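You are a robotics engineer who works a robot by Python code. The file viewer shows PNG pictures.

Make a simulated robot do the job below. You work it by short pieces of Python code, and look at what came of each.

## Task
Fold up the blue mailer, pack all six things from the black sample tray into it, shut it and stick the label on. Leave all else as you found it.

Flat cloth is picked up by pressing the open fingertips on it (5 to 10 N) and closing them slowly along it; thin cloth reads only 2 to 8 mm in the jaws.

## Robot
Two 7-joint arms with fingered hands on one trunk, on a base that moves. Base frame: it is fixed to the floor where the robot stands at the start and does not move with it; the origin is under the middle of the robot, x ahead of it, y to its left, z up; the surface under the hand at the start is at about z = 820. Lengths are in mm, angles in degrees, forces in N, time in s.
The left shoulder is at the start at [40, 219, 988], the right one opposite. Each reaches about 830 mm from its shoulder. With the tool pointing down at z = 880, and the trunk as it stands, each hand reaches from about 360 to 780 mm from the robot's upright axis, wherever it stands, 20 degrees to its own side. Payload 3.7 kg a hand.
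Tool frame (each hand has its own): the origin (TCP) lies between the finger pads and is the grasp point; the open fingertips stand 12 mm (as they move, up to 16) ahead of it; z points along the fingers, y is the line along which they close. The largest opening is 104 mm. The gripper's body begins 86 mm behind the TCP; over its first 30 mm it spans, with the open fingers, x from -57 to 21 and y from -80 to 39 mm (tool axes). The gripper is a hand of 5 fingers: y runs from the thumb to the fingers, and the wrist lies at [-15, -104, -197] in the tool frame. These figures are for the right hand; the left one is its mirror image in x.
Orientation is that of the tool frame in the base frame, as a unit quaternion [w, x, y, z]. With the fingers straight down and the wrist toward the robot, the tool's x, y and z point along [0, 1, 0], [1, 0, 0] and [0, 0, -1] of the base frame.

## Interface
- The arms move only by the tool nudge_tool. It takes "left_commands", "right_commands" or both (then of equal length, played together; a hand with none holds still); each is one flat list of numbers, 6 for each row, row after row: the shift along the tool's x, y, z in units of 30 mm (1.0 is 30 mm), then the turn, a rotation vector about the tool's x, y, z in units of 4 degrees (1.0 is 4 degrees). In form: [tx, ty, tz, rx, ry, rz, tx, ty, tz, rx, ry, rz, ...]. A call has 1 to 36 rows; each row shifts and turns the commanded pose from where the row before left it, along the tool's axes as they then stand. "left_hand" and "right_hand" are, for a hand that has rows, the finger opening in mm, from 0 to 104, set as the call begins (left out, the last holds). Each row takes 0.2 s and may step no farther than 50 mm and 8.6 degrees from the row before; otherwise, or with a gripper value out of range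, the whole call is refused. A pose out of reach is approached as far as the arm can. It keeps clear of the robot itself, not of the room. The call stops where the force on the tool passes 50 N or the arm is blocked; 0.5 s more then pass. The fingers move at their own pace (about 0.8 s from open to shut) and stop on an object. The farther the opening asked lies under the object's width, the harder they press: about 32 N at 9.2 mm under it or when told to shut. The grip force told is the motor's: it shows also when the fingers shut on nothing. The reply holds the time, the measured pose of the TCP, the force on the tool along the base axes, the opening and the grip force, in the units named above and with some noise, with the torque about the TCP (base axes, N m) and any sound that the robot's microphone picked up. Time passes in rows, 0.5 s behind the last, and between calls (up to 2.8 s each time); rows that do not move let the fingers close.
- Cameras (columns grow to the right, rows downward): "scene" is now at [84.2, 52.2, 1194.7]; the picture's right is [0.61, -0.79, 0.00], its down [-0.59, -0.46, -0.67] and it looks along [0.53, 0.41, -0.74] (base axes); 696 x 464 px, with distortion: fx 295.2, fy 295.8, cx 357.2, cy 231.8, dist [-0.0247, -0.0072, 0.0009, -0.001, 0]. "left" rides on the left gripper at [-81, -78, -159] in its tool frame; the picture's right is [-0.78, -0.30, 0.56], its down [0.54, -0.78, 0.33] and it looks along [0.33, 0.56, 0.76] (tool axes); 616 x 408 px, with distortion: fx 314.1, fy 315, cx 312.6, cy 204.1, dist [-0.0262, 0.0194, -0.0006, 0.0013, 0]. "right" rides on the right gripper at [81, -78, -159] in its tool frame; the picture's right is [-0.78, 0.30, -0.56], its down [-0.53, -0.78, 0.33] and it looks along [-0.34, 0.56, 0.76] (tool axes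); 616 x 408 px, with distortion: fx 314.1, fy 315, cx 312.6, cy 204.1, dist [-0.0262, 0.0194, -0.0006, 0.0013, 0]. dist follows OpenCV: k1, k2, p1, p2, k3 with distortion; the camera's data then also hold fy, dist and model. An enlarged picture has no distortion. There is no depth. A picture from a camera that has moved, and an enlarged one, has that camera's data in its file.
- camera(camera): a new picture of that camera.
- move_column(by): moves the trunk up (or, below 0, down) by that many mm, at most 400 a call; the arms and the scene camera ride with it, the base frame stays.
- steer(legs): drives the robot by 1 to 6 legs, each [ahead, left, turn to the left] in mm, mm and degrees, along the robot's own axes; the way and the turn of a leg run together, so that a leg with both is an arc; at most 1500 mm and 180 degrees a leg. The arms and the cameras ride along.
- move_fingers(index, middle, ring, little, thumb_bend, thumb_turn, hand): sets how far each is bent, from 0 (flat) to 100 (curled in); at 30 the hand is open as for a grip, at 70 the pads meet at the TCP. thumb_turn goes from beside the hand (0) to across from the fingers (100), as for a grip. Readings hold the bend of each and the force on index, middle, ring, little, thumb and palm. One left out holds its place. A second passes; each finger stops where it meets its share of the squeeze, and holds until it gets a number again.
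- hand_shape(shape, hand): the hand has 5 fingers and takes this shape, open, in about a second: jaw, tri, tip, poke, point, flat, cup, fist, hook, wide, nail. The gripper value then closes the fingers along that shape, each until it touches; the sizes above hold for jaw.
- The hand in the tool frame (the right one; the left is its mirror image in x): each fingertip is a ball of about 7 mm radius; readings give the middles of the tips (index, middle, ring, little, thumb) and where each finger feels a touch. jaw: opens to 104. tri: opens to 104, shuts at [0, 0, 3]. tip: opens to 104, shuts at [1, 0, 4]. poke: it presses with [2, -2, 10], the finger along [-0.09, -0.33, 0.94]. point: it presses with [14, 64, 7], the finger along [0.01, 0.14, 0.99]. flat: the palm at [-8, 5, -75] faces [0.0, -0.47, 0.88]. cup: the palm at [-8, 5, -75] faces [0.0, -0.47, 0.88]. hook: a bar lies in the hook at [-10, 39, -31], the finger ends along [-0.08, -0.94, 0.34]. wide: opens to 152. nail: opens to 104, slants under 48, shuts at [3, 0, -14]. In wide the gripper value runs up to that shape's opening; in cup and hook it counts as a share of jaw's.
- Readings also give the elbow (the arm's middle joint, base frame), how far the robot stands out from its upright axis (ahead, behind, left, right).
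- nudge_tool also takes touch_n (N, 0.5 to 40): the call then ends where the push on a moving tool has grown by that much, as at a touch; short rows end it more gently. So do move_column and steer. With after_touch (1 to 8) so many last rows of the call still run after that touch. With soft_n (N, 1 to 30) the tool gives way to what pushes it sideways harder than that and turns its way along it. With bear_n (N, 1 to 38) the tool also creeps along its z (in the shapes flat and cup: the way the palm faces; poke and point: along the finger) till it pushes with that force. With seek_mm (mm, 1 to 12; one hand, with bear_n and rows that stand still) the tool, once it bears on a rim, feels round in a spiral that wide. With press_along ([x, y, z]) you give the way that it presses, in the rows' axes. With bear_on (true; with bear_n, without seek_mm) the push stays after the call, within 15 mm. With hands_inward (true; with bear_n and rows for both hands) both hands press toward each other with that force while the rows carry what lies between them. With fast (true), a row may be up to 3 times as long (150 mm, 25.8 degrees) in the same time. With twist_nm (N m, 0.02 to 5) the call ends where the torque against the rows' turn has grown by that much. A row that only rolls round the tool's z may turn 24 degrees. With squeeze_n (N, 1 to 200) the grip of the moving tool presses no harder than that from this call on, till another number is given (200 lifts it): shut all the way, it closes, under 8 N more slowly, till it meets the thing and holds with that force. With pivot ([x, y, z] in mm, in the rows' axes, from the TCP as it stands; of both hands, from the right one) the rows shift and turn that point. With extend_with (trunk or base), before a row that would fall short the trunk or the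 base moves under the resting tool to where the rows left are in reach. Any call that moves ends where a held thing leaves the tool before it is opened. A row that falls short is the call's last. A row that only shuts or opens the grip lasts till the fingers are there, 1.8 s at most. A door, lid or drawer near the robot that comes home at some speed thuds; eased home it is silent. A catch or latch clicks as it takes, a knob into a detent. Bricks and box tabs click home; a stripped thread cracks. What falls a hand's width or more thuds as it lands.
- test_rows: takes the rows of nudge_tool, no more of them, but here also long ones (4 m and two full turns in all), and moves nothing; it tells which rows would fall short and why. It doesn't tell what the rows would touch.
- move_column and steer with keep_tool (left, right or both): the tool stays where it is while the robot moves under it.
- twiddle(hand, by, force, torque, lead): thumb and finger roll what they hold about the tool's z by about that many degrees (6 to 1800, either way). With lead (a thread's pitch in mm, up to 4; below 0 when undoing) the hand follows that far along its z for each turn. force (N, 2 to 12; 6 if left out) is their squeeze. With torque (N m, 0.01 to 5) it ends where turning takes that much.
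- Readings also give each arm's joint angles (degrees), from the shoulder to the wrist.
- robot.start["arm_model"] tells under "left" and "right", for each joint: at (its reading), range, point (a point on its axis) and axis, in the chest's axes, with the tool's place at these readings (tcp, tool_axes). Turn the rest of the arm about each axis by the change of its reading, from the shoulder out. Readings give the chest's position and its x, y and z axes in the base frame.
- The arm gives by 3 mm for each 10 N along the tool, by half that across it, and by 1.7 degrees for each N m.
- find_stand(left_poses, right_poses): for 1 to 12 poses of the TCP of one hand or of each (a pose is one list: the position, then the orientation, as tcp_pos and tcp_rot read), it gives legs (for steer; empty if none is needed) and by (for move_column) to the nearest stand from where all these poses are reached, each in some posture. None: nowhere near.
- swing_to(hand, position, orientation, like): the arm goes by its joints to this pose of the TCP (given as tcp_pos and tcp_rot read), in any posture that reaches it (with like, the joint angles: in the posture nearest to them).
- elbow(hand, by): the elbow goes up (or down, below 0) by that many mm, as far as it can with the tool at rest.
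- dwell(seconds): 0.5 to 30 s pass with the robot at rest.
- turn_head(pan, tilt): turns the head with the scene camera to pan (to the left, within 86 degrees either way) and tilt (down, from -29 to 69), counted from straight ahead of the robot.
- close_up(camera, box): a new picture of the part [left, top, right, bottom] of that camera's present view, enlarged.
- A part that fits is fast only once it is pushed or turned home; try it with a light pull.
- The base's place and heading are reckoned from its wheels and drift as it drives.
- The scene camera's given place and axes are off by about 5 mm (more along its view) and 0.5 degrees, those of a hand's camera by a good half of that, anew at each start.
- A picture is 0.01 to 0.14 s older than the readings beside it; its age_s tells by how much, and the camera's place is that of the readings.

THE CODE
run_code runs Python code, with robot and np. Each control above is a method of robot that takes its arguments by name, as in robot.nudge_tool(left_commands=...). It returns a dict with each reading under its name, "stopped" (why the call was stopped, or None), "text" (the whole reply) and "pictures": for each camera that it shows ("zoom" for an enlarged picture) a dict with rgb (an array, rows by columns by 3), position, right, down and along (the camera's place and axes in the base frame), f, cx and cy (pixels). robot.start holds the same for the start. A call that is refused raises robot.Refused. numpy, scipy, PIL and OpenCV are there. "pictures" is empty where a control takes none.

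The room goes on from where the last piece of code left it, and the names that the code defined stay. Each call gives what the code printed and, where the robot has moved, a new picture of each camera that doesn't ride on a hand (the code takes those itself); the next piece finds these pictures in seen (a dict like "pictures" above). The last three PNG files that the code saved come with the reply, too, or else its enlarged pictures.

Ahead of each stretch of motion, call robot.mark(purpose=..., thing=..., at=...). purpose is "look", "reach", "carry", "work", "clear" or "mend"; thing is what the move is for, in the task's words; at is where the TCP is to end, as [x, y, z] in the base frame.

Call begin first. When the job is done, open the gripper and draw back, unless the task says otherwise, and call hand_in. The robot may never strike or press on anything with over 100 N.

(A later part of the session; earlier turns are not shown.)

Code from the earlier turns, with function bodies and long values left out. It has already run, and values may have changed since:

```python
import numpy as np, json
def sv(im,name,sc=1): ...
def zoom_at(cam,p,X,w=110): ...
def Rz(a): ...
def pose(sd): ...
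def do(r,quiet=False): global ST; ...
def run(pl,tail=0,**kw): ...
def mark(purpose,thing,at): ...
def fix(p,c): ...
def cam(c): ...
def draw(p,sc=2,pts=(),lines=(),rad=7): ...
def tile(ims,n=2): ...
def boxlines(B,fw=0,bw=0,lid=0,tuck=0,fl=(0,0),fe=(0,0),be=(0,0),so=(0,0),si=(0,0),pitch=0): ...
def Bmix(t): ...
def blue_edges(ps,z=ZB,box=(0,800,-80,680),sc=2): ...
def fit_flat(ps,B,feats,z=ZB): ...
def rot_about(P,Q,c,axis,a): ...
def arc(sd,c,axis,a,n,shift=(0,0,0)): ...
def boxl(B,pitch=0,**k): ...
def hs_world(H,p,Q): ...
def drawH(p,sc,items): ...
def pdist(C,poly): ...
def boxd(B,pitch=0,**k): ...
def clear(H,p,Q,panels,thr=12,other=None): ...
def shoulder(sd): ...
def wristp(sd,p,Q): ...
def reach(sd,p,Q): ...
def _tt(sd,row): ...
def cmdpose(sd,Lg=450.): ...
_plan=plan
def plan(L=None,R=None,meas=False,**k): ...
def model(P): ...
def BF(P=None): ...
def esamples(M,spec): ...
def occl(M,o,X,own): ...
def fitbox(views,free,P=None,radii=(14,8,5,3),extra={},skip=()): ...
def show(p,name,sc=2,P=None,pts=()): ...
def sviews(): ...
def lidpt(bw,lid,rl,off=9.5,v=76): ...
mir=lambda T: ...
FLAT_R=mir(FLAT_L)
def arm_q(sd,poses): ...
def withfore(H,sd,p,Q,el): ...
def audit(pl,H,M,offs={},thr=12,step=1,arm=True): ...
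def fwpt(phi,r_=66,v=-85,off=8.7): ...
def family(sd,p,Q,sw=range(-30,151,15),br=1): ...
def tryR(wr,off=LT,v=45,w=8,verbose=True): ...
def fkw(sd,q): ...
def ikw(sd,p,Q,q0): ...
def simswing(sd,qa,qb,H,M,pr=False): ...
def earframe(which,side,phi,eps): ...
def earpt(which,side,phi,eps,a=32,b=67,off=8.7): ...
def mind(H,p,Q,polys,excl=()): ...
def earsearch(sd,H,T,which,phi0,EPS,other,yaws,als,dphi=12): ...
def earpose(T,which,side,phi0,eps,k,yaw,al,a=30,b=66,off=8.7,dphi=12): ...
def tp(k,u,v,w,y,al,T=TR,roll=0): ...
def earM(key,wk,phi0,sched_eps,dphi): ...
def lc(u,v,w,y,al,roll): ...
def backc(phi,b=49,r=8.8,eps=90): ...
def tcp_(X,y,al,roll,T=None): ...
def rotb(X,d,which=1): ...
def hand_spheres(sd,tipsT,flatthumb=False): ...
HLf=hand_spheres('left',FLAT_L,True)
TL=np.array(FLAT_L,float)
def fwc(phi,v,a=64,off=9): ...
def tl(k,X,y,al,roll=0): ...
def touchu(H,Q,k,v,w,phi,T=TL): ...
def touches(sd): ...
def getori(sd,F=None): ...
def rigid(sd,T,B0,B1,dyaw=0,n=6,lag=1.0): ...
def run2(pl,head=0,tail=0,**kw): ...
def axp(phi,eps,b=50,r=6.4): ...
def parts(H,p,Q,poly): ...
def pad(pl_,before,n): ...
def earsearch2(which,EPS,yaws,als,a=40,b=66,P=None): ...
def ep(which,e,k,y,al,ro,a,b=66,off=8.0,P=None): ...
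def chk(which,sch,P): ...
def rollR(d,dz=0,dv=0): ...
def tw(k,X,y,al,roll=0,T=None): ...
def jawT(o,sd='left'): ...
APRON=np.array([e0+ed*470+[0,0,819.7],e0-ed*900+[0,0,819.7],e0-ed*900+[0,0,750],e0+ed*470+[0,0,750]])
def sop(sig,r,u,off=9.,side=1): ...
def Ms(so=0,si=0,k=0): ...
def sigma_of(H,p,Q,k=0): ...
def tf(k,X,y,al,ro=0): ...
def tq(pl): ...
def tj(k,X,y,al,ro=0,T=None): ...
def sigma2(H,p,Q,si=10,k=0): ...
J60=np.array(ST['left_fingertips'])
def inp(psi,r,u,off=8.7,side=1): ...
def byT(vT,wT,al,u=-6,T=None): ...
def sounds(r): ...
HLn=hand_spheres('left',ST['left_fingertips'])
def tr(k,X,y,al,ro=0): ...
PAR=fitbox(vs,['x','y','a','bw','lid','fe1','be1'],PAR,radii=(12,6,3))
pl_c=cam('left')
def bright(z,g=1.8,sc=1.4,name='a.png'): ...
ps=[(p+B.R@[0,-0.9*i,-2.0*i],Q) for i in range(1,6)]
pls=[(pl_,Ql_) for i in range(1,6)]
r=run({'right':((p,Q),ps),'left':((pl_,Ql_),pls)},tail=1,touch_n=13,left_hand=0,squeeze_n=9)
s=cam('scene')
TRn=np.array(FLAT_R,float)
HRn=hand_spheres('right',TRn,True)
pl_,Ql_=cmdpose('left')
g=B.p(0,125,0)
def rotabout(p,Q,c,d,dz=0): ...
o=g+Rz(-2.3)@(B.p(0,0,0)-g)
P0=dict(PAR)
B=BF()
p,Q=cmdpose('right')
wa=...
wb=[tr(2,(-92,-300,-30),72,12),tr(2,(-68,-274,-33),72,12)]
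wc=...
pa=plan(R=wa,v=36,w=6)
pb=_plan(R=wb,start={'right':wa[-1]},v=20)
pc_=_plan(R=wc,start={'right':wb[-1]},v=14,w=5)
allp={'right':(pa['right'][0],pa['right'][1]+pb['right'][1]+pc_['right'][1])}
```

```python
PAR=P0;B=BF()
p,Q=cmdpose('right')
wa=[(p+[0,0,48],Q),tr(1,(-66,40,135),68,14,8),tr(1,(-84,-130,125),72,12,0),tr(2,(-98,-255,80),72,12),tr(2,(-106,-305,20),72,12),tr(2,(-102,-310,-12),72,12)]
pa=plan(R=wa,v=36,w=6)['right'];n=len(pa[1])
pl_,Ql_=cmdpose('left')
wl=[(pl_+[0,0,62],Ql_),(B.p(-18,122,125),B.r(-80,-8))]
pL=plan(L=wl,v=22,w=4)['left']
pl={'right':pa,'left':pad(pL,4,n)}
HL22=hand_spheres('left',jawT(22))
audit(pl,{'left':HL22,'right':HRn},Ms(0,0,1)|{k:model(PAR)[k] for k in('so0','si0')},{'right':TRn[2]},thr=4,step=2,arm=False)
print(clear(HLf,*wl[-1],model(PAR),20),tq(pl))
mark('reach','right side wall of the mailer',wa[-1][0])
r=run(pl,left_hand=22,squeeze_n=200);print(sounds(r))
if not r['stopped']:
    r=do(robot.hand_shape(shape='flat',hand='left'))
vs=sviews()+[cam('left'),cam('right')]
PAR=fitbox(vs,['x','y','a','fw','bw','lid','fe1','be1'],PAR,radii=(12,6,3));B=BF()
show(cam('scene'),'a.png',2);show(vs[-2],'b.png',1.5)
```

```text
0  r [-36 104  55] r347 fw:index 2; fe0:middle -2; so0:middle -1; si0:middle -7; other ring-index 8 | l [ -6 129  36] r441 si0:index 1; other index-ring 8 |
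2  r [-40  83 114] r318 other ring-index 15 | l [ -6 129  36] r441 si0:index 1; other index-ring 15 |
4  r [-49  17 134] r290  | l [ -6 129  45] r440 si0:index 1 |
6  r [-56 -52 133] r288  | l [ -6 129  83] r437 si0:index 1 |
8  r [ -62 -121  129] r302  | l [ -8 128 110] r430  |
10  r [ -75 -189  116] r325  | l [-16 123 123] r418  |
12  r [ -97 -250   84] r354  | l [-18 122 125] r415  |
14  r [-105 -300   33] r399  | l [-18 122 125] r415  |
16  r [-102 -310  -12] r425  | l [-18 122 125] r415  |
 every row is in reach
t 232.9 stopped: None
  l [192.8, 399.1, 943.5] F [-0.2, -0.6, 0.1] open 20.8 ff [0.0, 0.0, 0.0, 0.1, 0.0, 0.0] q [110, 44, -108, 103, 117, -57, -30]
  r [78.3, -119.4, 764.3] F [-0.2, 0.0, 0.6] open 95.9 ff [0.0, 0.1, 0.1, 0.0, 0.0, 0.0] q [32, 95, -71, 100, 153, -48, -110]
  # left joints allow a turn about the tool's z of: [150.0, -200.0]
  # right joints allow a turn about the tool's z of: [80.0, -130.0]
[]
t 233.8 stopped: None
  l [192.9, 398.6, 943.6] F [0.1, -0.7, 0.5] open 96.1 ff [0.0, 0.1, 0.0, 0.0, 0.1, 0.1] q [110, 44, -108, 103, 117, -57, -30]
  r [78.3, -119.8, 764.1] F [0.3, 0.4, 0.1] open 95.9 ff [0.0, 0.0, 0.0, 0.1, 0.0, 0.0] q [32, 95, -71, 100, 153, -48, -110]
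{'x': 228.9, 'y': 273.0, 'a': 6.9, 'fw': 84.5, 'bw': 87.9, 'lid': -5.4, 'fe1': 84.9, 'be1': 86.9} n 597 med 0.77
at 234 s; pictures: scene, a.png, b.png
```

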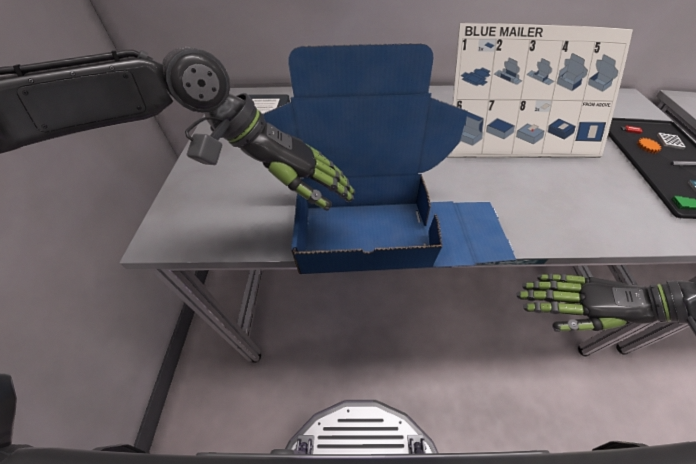

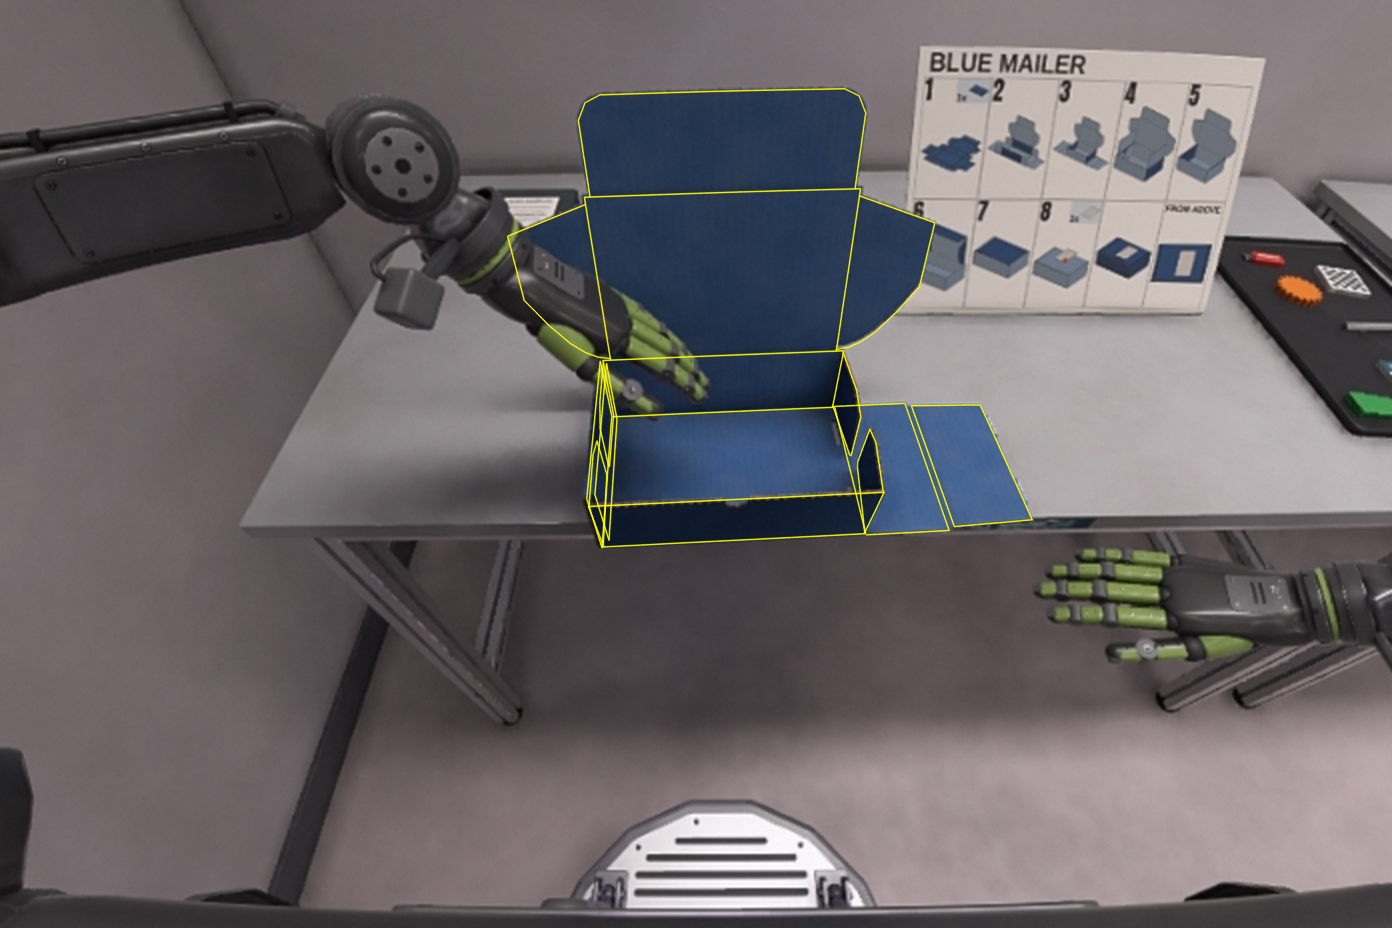

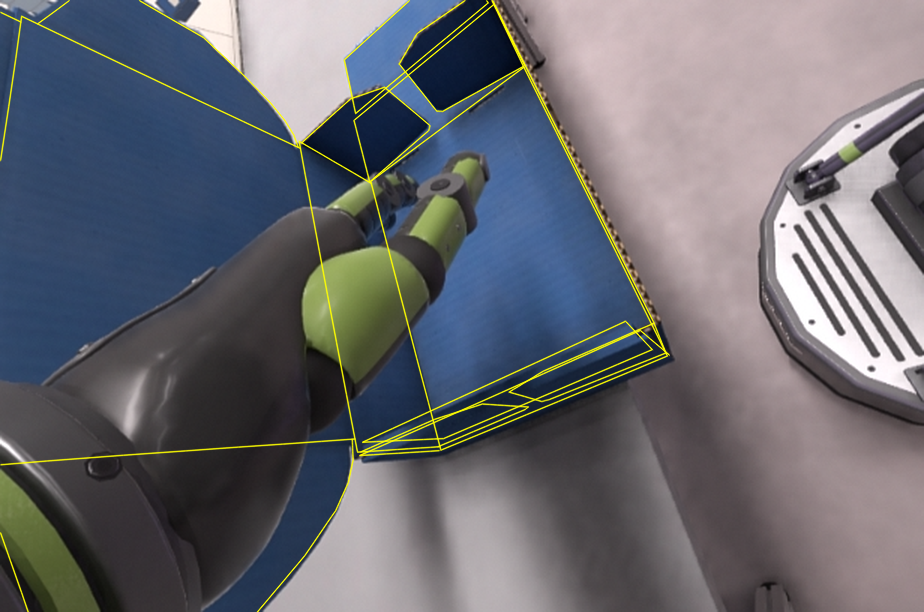

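```python
print(np.round([B.inv(x) for x in APRON]))
wl=[tl(1,(2,-2,70),-82,-15),tl(1,(2,-6,20),-82,-16),tl(1,(2,-6,2),-82,-16)]
pL=plan(L=wl,v=20,w=5)
audit(pL,{'left':HLf,'right':HRn},model(PAR),{'left':TL[1]},thr=15,step=2)
mark('reach','floor of the mailer',wl[-1][0])
r=run(pL,tail=1);print(touches('left'))
if not r['stopped']:
    p,Q=cmdpose('left');c=p+Q@TL[1]
    e=rotabout(p,Q,c,-5);e=(e[0]+[-33,3,0],e[1])
    mark('carry','blue mailer',e[0])
    r=run(plan(L=[e],v=7),tail=1)
    vs=sviews()+[cam('left'),cam('right')]
    PAR=fitbox(vs,['x','y','a','fw','bw','lid','fe1','be1'],{**PAR,'x':203},radii=(20,12,6,3));B=BF()
    print(touches('left'),np.round([B.inv(x) for x in APRON]))
    show(cam('scene'),'a.png',2)
```

```text
[[ -42.  486.   -0.]
 [ -98. -883.   -0.]
 [ -98. -883.  -70.]
 [ -42.  486.  -70.]]
0  l [  1  18 122] r411  |
2  l [ 1  1 85] r415  |
4  l [ 2 -5 45] r419  |
6  l [ 2 -6 10] r423 floor:middle 1; table:middle 3 |
left [ 102.   33. -117.  100.  104.  -48.  -19.]
t 236.2 stopped: None
  l [194.1, 364.3, 833.8] F [-0.7, 1.1, 6.9] open 0.0 ff [0.0, 6.5, 0.0, 0.0, 0.0, 0.0] q [102, 33, -117, 100, 104, -46, -19]
  r [78.0, -119.4, 764.4] F [0.3, 0.1, 0.2] open 95.9 ff [0.1, 0.1, 0.1, 0.1, 0.1, 0.0] q [32, 95, -71, 100, 153, -48, -110]
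  # left joints allow a turn about the tool's z of: [150.0, -180.0]
[None, [2.5, -12.4, 3.9], None, None, None]
t 237.7 stopped: None
  l [173.2, 373.0, 835.1] F [2.1, -0.3, 6.0] open 0.0 ff [0.0, 6.5, 0.0, 0.0, 0.0, 0.0] q [104, 35, -118, 105, 104, -46, -22]
  r [78.2, -119.3, 764.6] F [0.0, -0.1, 0.2] open 95.9 ff [0.1, 0.0, 0.0, 0.0, 0.0, 0.1] q [32, 95, -71, 100, 153, -48, -110]
  # left joints allow a turn about the tool's z of: [160.0, -170.0]
{'x': 204.2, 'y': 276.4, 'a': 4.5, 'fw': 83.1, 'bw': 86.7, 'lid': -3.6, 'fe1': 86.0, 'be1': 86.9} n 538 med 0.7
[None, [0.5, -8.4, 3.7], None, None, None] [[ -38.  478.   -0.]
 [ -37. -892.   -0.]
 [ -37. -892.  -70.]
 [ -38.  478.  -70.]]
at 238 s; pictures: scene, a.png
```

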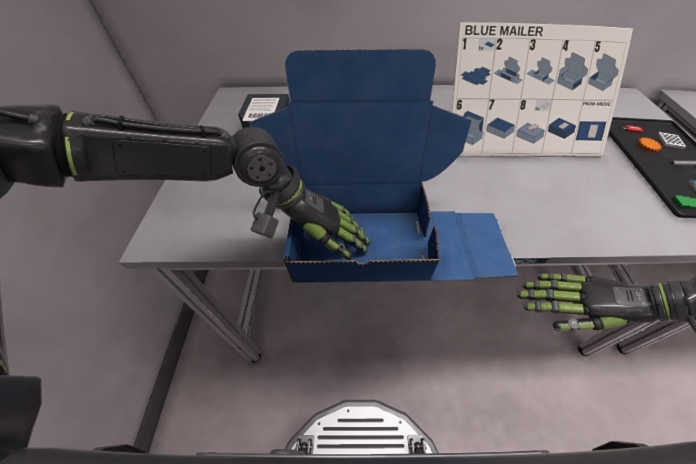

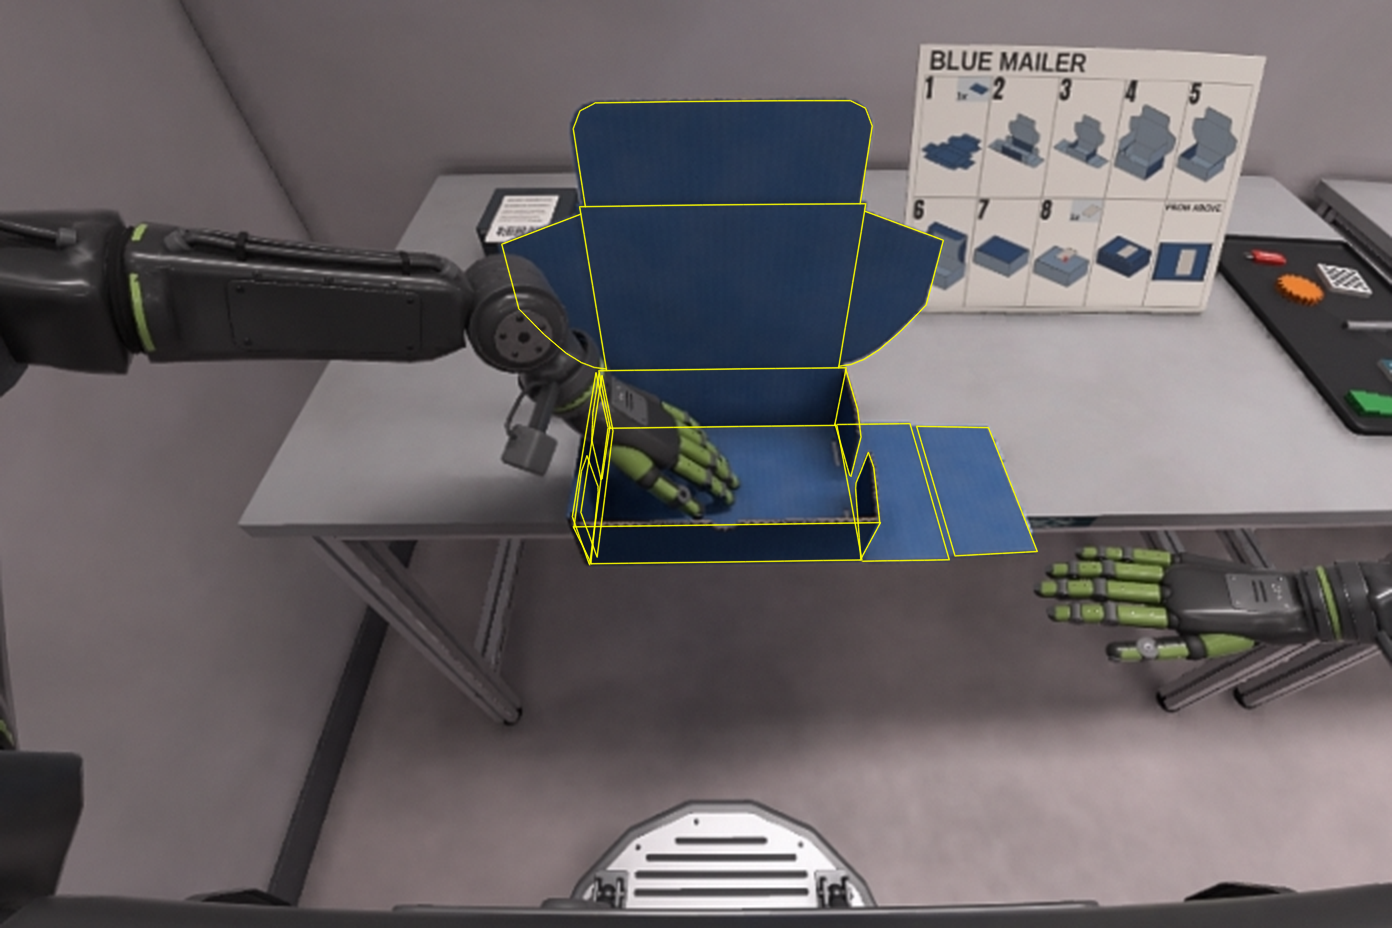

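```python
wb=[tr(2,(-88,-303,-30),72,12),tr(2,(-66,-274,-33),72,12)]
wc=[tr(2,sop(s,r,u,off,-1),72+dy,12+da) for s,r,u,off,dy,da in[(8,148,-65,23,0,1),(20,148,-58,15,1,4),(33,148,-44,10,5,7),(46,148,-22,9,10,10),(60,150,5,9,16,12)]]
pb=plan(R=wb,v=18);pc_=_plan(R=wc,start={'right':wb[-1]},v=15,w=5)
print(B.inv(pose('right')[0]+pose('right')[1]@TRn[2]))
audit(pb,{'right':HRn},Ms(0,0,1),{'right':TRn[2]},thr=12,arm=False)
print([(sigma2(HRn,*x,5,1),clear(HRn,*x,{'apron':APRON},8)) for x in pc_['right'][1]])
print(tq({'right':(pb['right'][0],pb['right'][1]+pc_['right'][1])}))
p,Q=cmdpose('left');n=len(pb['right'][1])
pb['left']=((p,Q),[(p+[0,0,-9*min(1,(i+1)/2)],Q) for i in range(n)])
mark('reach','right side wall of the mailer',wb[-1][0])
r=run(pb)
if not r['stopped'] and np.linalg.norm(r['right_wrist_force'])<4:
    mark('work','right side wall of the mailer',wc[-1][0])
    r=run(plan(R=wc,v=15,w=5),tail=1)
vs=sviews()+[cam('left'),cam('right')]
PAR.update(so1=58,si1=10)
PAR=fitbox(vs,['x','y','a','fw','bw','lid','so1','si1','fe1','be1'],PAR,radii=(20,12,6,3));B=BF()
print(touches('left'),touches('right'),sounds(r))
show(vs[-2],'b.png',1.5);show(cam('scene'),'c.png',2)
```

```text
[ -95.49610956 -309.35530588  -11.53599189]
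0  r [ -93 -307  -19] r426  |
1  r [ -88 -303  -30] r433  |
2  r [ -77 -291  -32] r432  |
3  r [ -70 -280  -33] r429 si1:ring 10; apron:little 10 |
4  r [ -66 -274  -33] r428 si1:ring 6; apron:little 6 |
[(None, 'apron:little 6'), ((np.float64(0.0), 'ring', [-76, -301, 4]), 'apron:little 6'), ((np.float64(5.0), 'ring', [-73, -296, 15]), 'apron:little 8'), ((np.float64(10.0), 'ring', [-71, -295, 31]), ''), ((np.float64(16.0), 'middle', [-83, -273, 43]), ''), ((np.float64(22.0), 'middle', [-80, -270, 57]), ''), ((np.float64(27.0), 'middle', [-75, -265, 70]), ''), ((np.float64(32.0), 'middle', [-65, -244, 71]), ''), ((np.float64(37.0), 'middle', [-58, -238, 82]), ''), ((np.float64(42.0), 'middle', [-51, -232, 92]), ''), ((np.float64(46.0), 'middle', [-43, -225, 101]), ''), ((np.float64(51.0), 'middle', [-35, -218, 109]), ''), ((np.float64(55.0), 'middle', [-28, -211, 117]), ''), ((np.float64(58.0), 'middle', [-21, -205, 123]), ''), ((np.float64(60.0), 'middle', [-17, -201, 126]), '')]
every row is in reach
t 239.8 stopped: None
  l [173.3, 370.7, 831.2] F [0.0, 4.5, 15.7] open 0.0 ff [0.1, 16.4, 0.0, 0.1, 0.0, 0.0] q [102, 36, -118, 105, 103, -44, -23]
  r [107.4, -84.6, 743.6] F [0.2, 0.4, -0.2] open 95.9 ff [0.0, 0.1, 0.0, 0.1, 0.0, 0.1] q [33, 87, -68, 98, 145, -46, -102]
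  # left joints allow a turn about the tool's z of: [160.0, -170.0]
  # right joints allow a turn about the tool's z of: [90.0, -130.0]
t 243.4 stopped: None
  l [173.5, 370.8, 831.2] F [-0.3, 4.7, 17.8] open 0.0 ff [0.1, 16.8, 0.0, 0.0, 0.1, 0.1] q [102, 36, -118, 105, 104, -44, -23]
  r [198.8, -13.9, 884.4] F [-0.7, -1.0, -0.6] open 95.9 ff [0.0, 0.9, 0.1, 0.0, 0.0, 0.1] q [54, 70, -59, 85, 140, -76, -87]
  # right joints allow a turn about the tool's z of: [60.0, -110.0]
{'x': 201.4, 'y': 277.6, 'a': 4.5, 'fw': 85.9, 'bw': 85.4, 'lid': -0.2, 'so1': 58.0, 'si1': 12.4, 'fe1': 86.3, 'be1': 85.7} n 604 med 0.77
[None, [1.9, -10.9, 3.0], None, None, None] [None, [-14.7, -194.5, 127.8], None, None, None] []
at 243 s; pictures: scene, b.png, c.png
```

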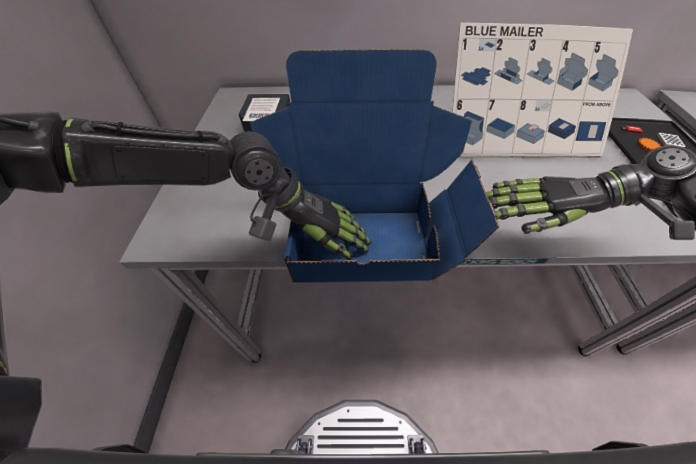

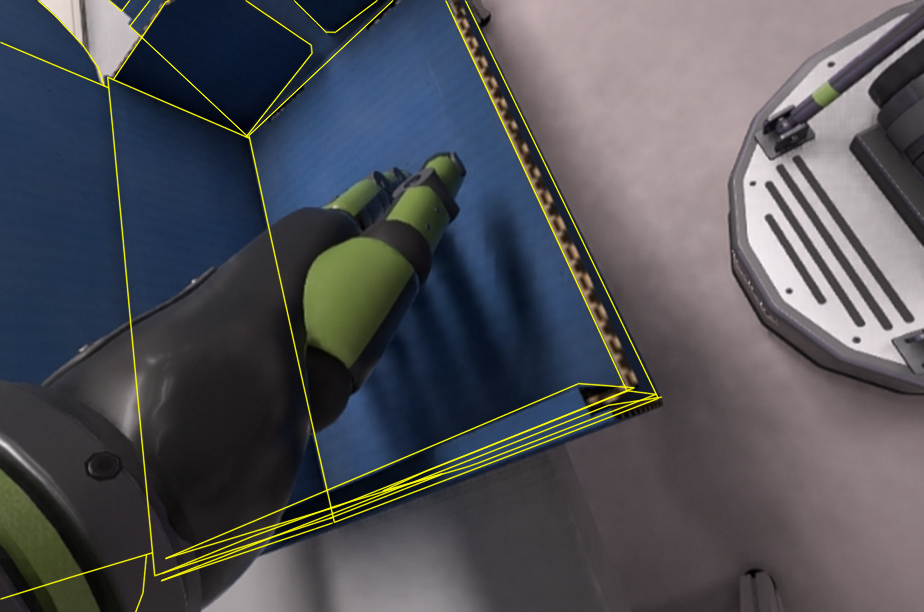

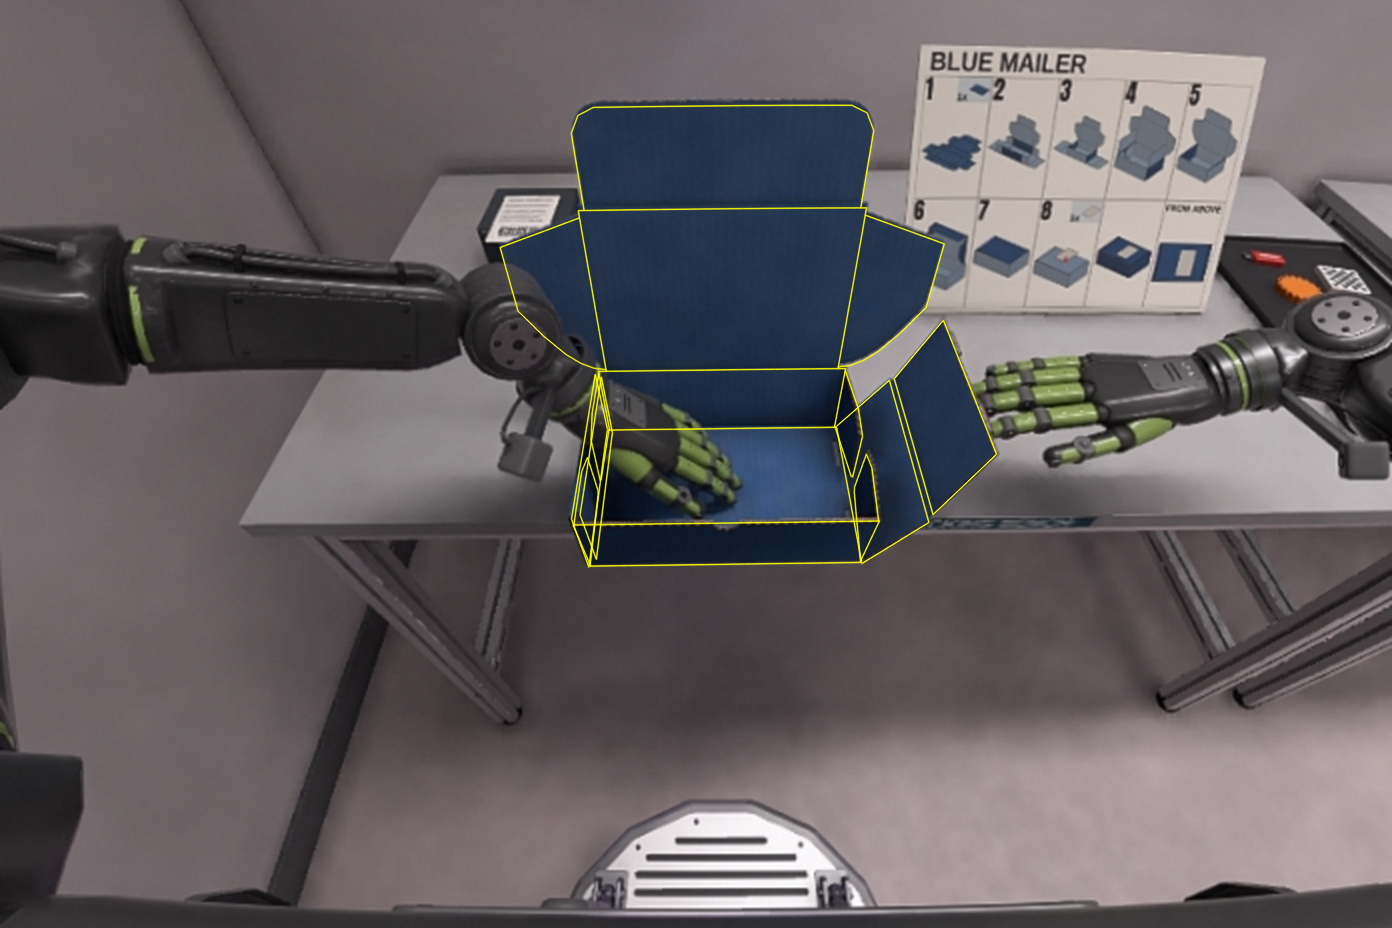

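```python
J60R=J60*np.array([-1,1,1]);HR60=hand_spheres('right',J60R)
def tjr(k,X,y,al): return tw(k,X,y,al,0,T=J60R)
wpd=[tjr(1,sop(62,147,0,8,-1),88,24),tjr(1,sop(76,150,3,7,-1),90,25)]+[tjr(1,inp(ps_,r_,5,side=-1),90,al) for ps_,r_,al in[(0,68,25),(15,68,25),(30,63,24),(48,58,23),(65,56,22)]]
pd=plan(R=wpd,v=14,w=5);print(len(pd['right'][1]),tq(pd))
audit(pd,{'left':HLf,'right':HR60},{k:v for k,v in model(PAR).items() if k not in('so1','si1')},{'right':J60R[1]},thr=15,step=3)
mark('work','right side wall of the mailer',wpd[-1][0])
r=do(robot.hand_shape(shape='jaw',hand='right'));print(touches('right'))
r=run(plan(R=wpd,v=14,w=5),tail=1,right_hand=60)
vs=sviews()+[cam('left'),cam('right')]
PAR.update(so1=90,si1=63)
PAR=fitbox(vs,['x','y','a','fw','bw','lid','so1','si1'],PAR,radii=(20,12,6,3));B=BF()
print(touches('left'),touches('right'),sounds(r),r['right_fingertips'])
show(vs[-2],'b.png',1.5);sv(zoom_at('scene',cam('scene'),B.p(0,-100,70),150)['rgb'],'c.png',1.7)
```

```text
17 every row is in reach
0  r [ -13 -252   81] r474  |
3  r [  -5 -225  110] r464  |
6  r [   1 -190  135] r455  |
9  r [   4 -152  154] r447  |
12  r [   5 -110  155] r435  |
15  r [  5 -80 126] r429  |
right [ 67.  53. -65.  99. 125. -61. -58.]
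t 244.3 stopped: None
  l [173.4, 370.8, 831.2] F [0.4, 5.1, 15.3] open 0.0 ff [0.1, 16.3, 0.0, 0.1, 0.1, 0.0] q [102, 36, -118, 105, 104, -44, -23]
  r [198.8, -13.4, 884.4] F [-0.5, -1.2, 0.8] open 96.9 ff [0.0, 0.4, 0.0, 0.0, 0.1, 0.0] q [54, 70, -59, 85, 140, -76, -87]
[None, [-13.1, -239.1, 124.7], None, None, None]
t 248.8 stopped: None
  l [173.5, 370.6, 832.0] F [-1.0, 2.0, 14.8] open 0.0 ff [0.0, 16.3, 0.0, 0.1, 0.1, 0.0] q [102, 36, -118, 105, 104, -45, -23]
  r [203.9, 169.2, 932.2] F [0.9, -0.4, 2.2] open 60.0 ff [1.7, 0.4, 0.1, 0.1, 0.0, 0.1] q [66, 52, -63, 99, 124, -62, -58]
  # right joints allow a turn about the tool's z of: [190.0, -140.0]
{'x': 202.4, 'y': 275.3, 'a': 4.8, 'fw': 86.8, 'bw': 86.2, 'lid': -2.0, 'so1': 91.4, 'si1': 61.7} n 590 med 0.9
[None, [0.6, -9.7, 4.3], None, None, None] [[-16.7, -63.9, 116.4], [0.0, -67.3, 115.6], None, None, None] [] [[5.5, 38.2, 3.5], [-11.2, 37.3, 3.7], [-27.7, 38.0, 0.7], [-42.8, 39.7, -11.8], [-0.8, -38.1, 2.9]]
at 249 s; pictures: scene, b.png, c.png
```

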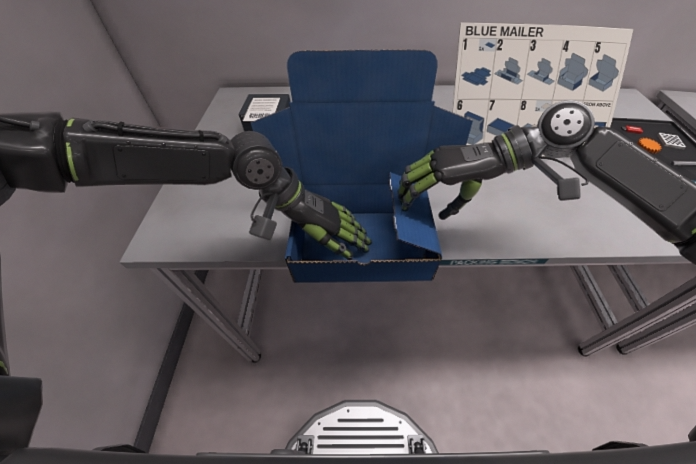

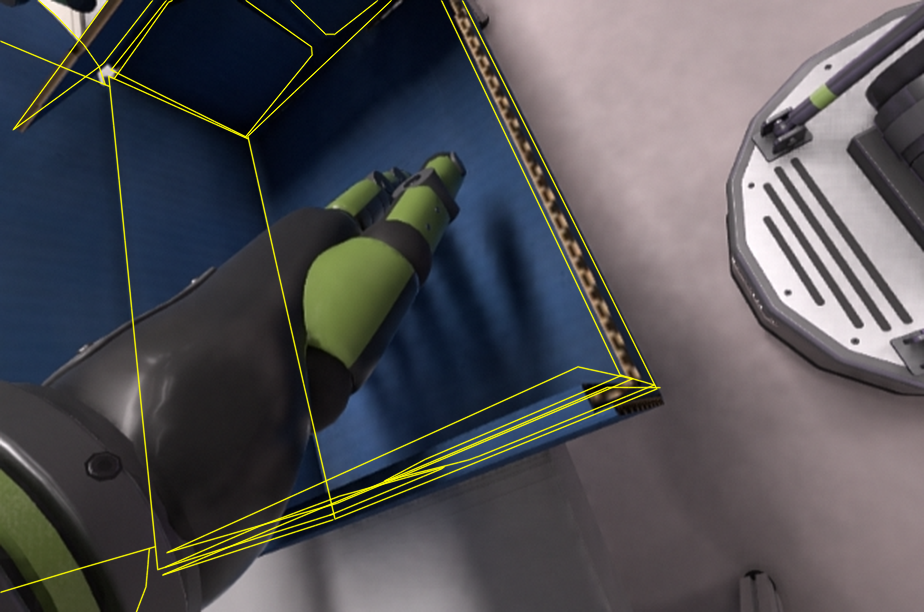

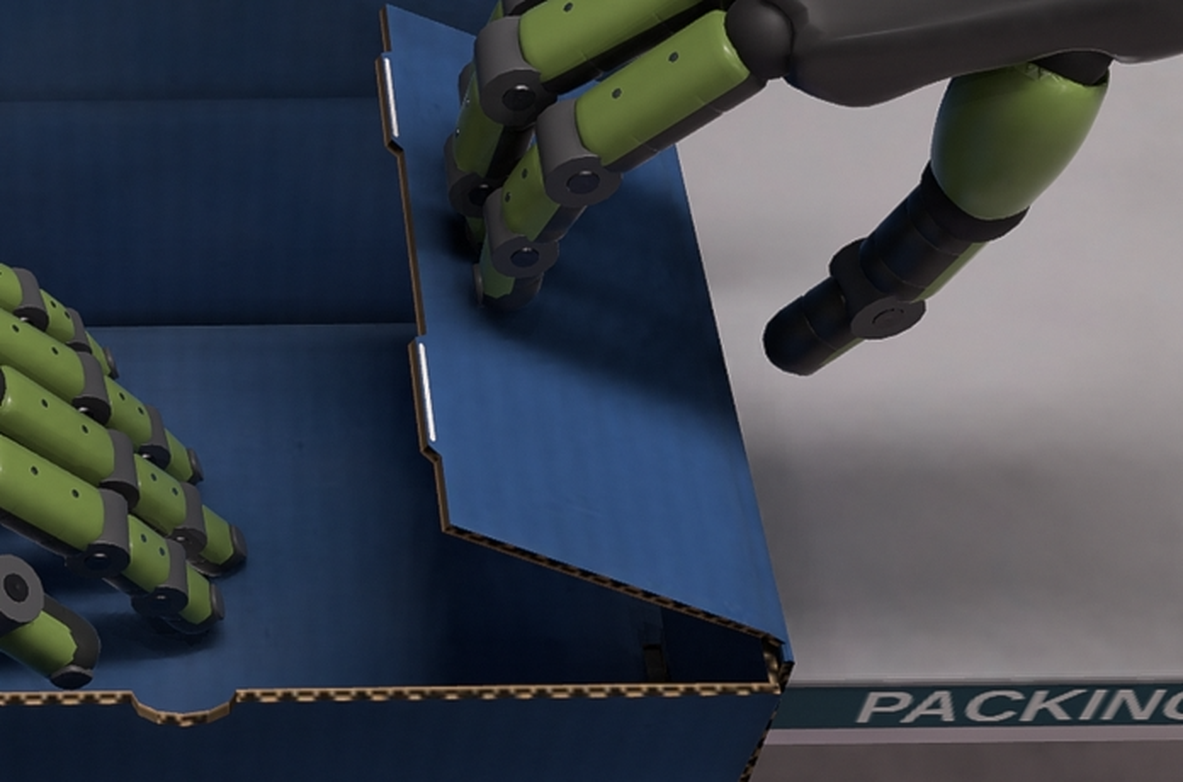

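```python
PAR.update(x=201.6,y=277.4,a=4.6);B=BF()
def byTR(vT,wT,al,u=-6): return tjr(4,(u,-vT,wT),90,al)
wpf=[tjr(1,inp(78,55,5,side=-1),90,23),byTR(139.5,64.5,24),byTR(139,53,18),byTR(139,39,14)]
mark('work','right inner wall of the mailer',B.p(-6,-126,42))
r=run(plan(R=wpf,v=10,w=4),tail=0);print(touches('right'),sounds(r))
if not r['stopped'] and np.linalg.norm(r['right_wrist_force'])<8:
    wpg=[(B.p(-6,-117,47),B.r(90,8)),(B.p(-6,-126,42),B.r(90,1))]
    r=run(plan(R=wpg,v=13,w=7,ease=False),tail=5,right_hand=0,squeeze_n=16)
    print(touches('right'),touches('left'),sounds(r),r['right_finger_force'])
sv(cam('left')['rgb'],'b.png',1.5);sv(zoom_at('scene',cam('scene'),B.p(0,-115,40),120)['rgb'],'c.png',1.7)
```

```text
t 250.9 stopped: None
  l [175.4, 368.9, 831.4] F [1.0, -0.7, 15.7] open 0.0 ff [0.0, 15.8, 0.0, 0.0, 0.1, 0.1] q [102, 36, -118, 105, 104, -44, -23]
  r [203.3, 174.2, 870.8] F [-0.4, 1.3, 2.7] open 60.0 ff [0.1, 2.0, 0.0, 0.0, 0.0, 0.1] q [64, 50, -69, 98, 114, -60, -56]
  # right joints allow a turn about the tool's z of: [190.0, -140.0]
[None, [7.6, -65.6, 48.3], None, None, None] []
t 253.0 stopped: None
  l [175.4, 369.2, 831.2] F [-0.1, -0.1, 15.7] open 0.0 ff [0.0, 15.3, 0.0, 0.1, 0.1, 0.1] q [102, 36, -118, 105, 104, -45, -23]
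  r [206.0, 150.5, 861.0] F [-0.2, 1.5, 1.3] open 45.7 ff [0.0, 1.0, 0.5, 0.7, 0.0, 0.0] q [72, 49, -76, 100, 106, -65, -47]
  # right joints allow a turn about the tool's z of: [190.0, -140.0]
[None, [4.8, -92.8, 34.3], [21.8, -95.5, 38.1], [36.4, -103.5, 50.3], None] [None, [3.0, -12.0, 3.7], None, None, None] [] 0.1
at 254 s; pictures: scene, b.png, c.png
```

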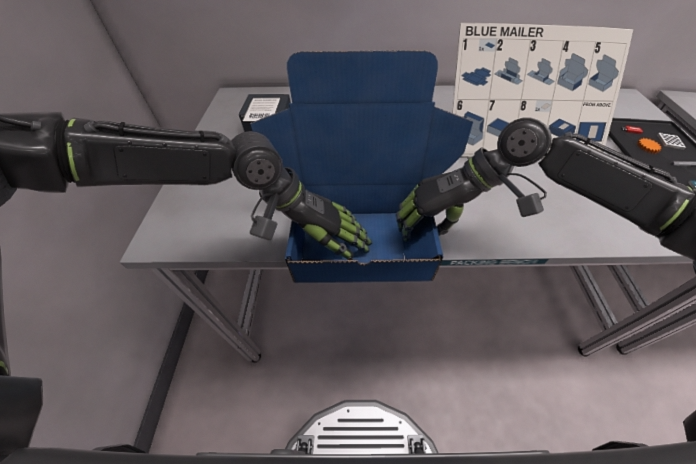

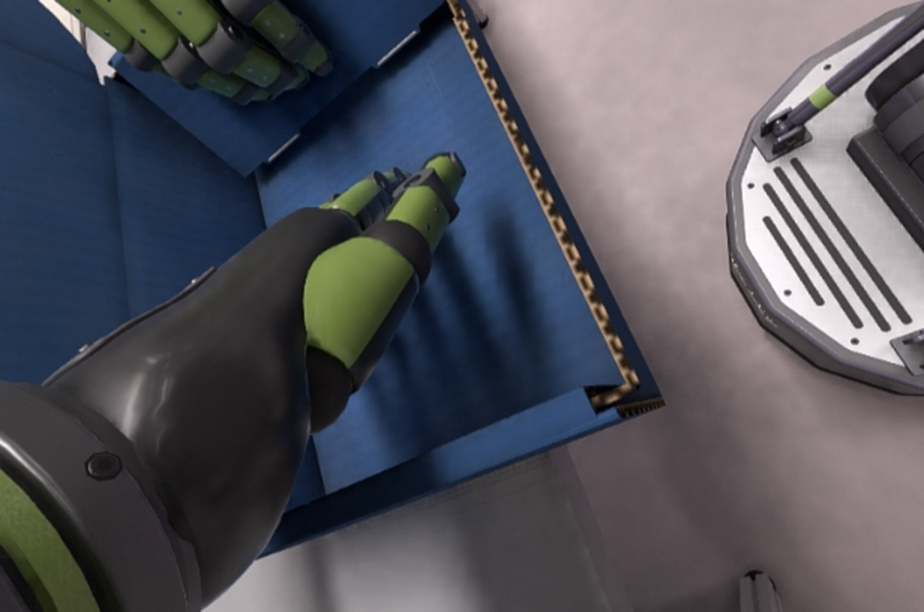

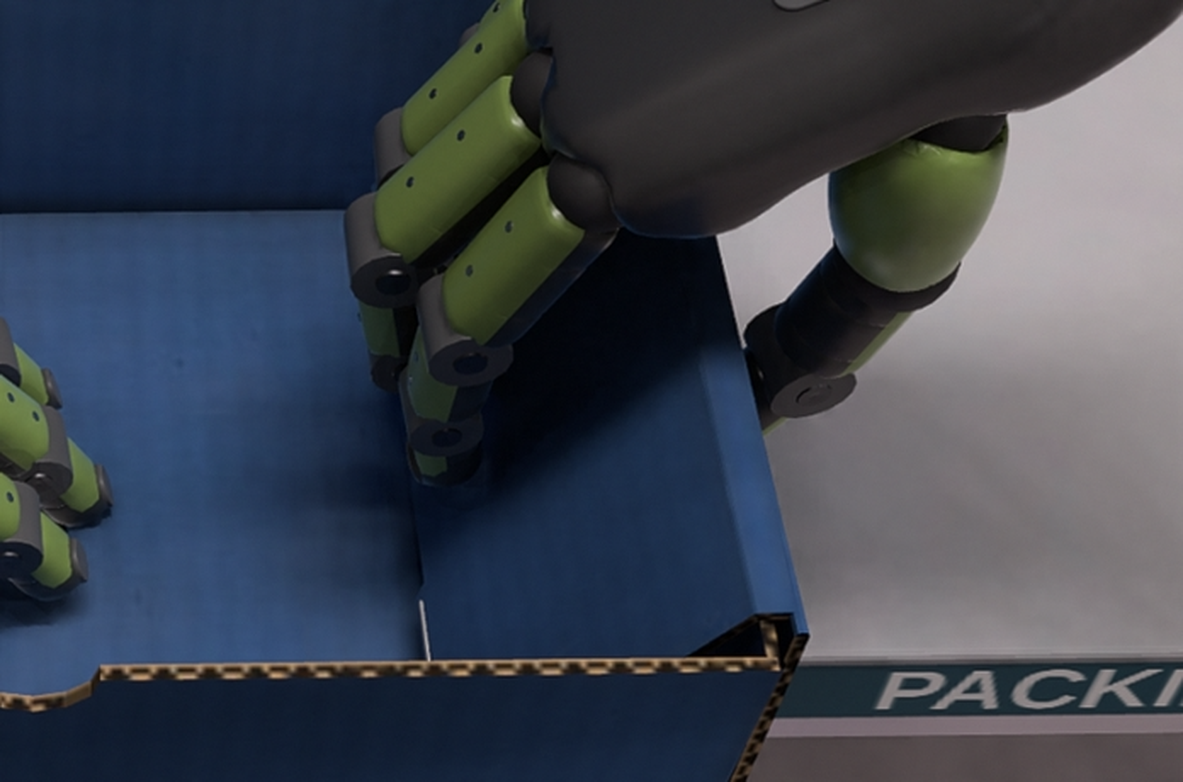

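```python
p,Q=cmdpose('right')
r=run({'right':((p,Q),[(p+B.R@[0,-1,0],Q)]*4)},right_hand=0,squeeze_n=200)
print(touches('right'),touches('left'),sounds(r),r['right_finger_force'])
sv(cam('left')['rgb'],'b.png',1.5);sv(zoom_at('scene',cam('scene'),B.p(-30,-120,50),80)['rgb'],'c.png',1.5)
```

```text
t 254.8 stopped: None
  l [175.3, 368.9, 831.4] F [1.3, 0.0, 15.4] open 0.0 ff [0.0, 15.4, 0.1, 0.0, 0.0, 0.0] q [102, 36, -118, 105, 104, -44, -23]
  r [205.9, 150.4, 860.8] F [0.1, 2.7, -0.2] open 45.5 ff [0.1, 1.4, 0.7, 0.0, 0.5, 0.0] q [72, 49, -76, 100, 105, -65, -47]
  # right joints allow a turn about the tool's z of: [190.0, -140.0]
[None, [4.9, -93.8, 34.3], [20.5, -96.0, 38.8], None, [-7.0, -130.8, 39.8]] [None, [3.5, -12.8, 2.4], None, None, None] [] 4.8
at 255 s; pictures: scene, b.png, c.png
```

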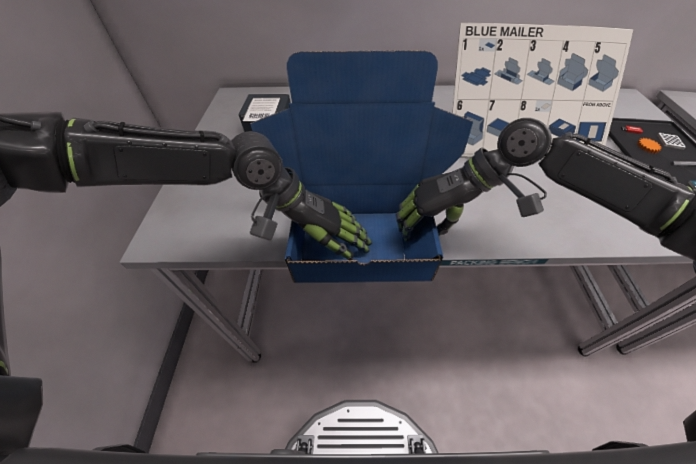

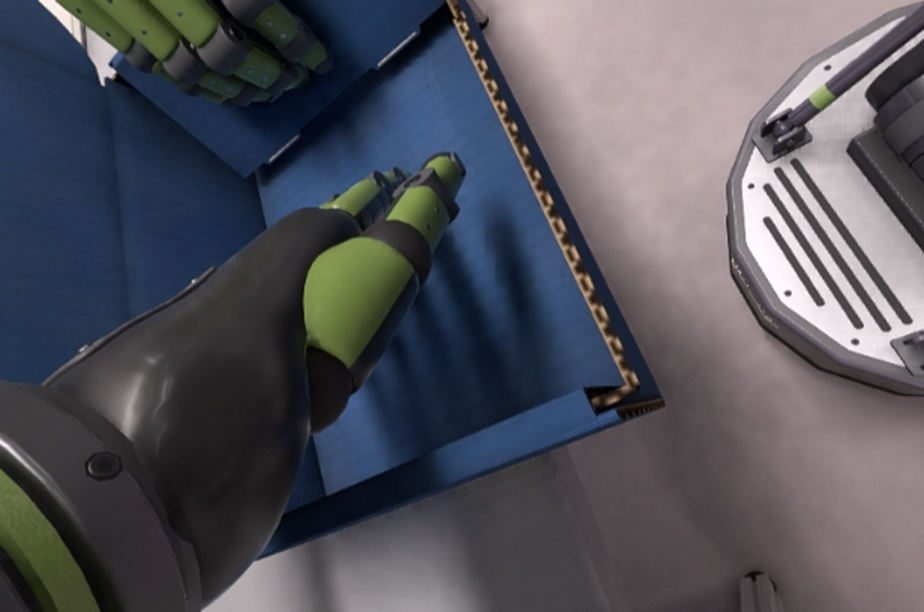

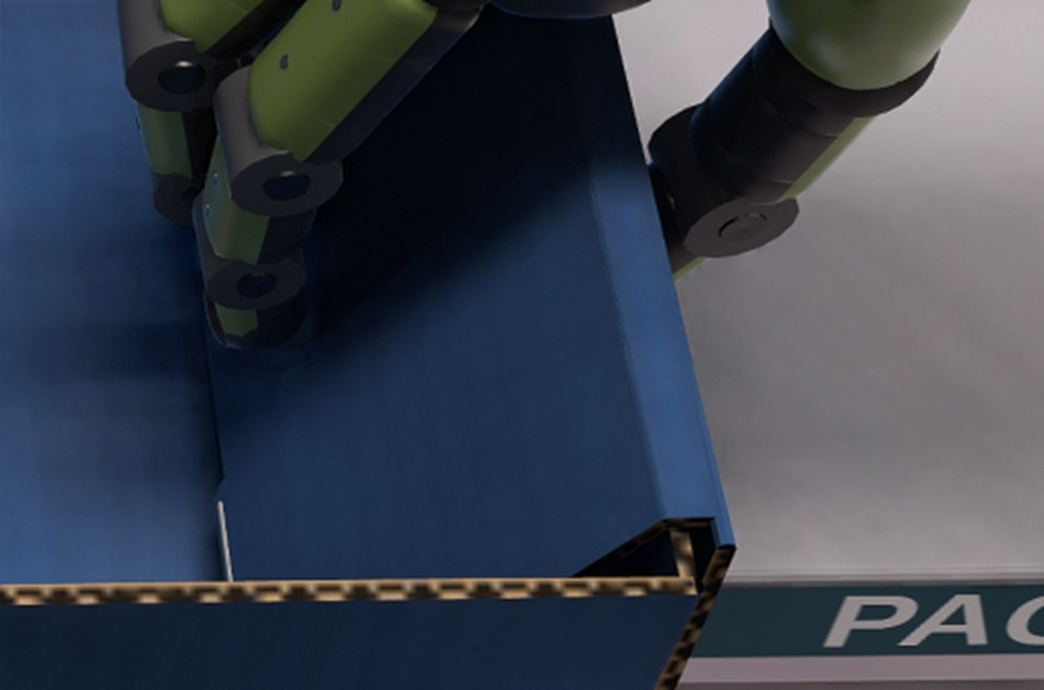

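```python
r=do(robot.dwell(seconds=1.0))
print(touches('right'),touches('left'),sounds(r),r['right_finger_force'],r['right_fingertips'])
sv(cam('left')['rgb'],'b.png',1.5);sv(zoom_at('scene',cam('scene'),B.p(-30,-120,50),80)['rgb'],'c.png',1.5)
```

```text
t 255.8 stopped: None
  l [175.3, 369.3, 831.3] F [0.5, 0.3, 16.0] open 0.0 ff [0.0, 15.7, 0.0, 0.1, 0.0, 0.1] q [102, 36, -118, 105, 104, -44, -23]
  r [205.9, 150.4, 860.8] F [0.5, 2.4, 0.9] open 45.5 ff [0.0, 1.3, 0.7, 0.0, 0.5, 0.0] q [72, 49, -76, 100, 106, -65, -47]
[None, [4.9, -94.5, 33.8], [20.6, -95.5, 38.7], None, [-6.7, -130.7, 39.4]] [None, [3.4, -12.7, 3.6], None, None, None] [] 5.1 [[6.4, 40.7, 4.4], [-10.9, 37.9, 3.5], [-26.8, 35.8, -0.2], [-41.8, 38.1, -12.3], [0.9, -12.3, 0.9]]
at 256 s; pictures: scene, b.png, c.png
```

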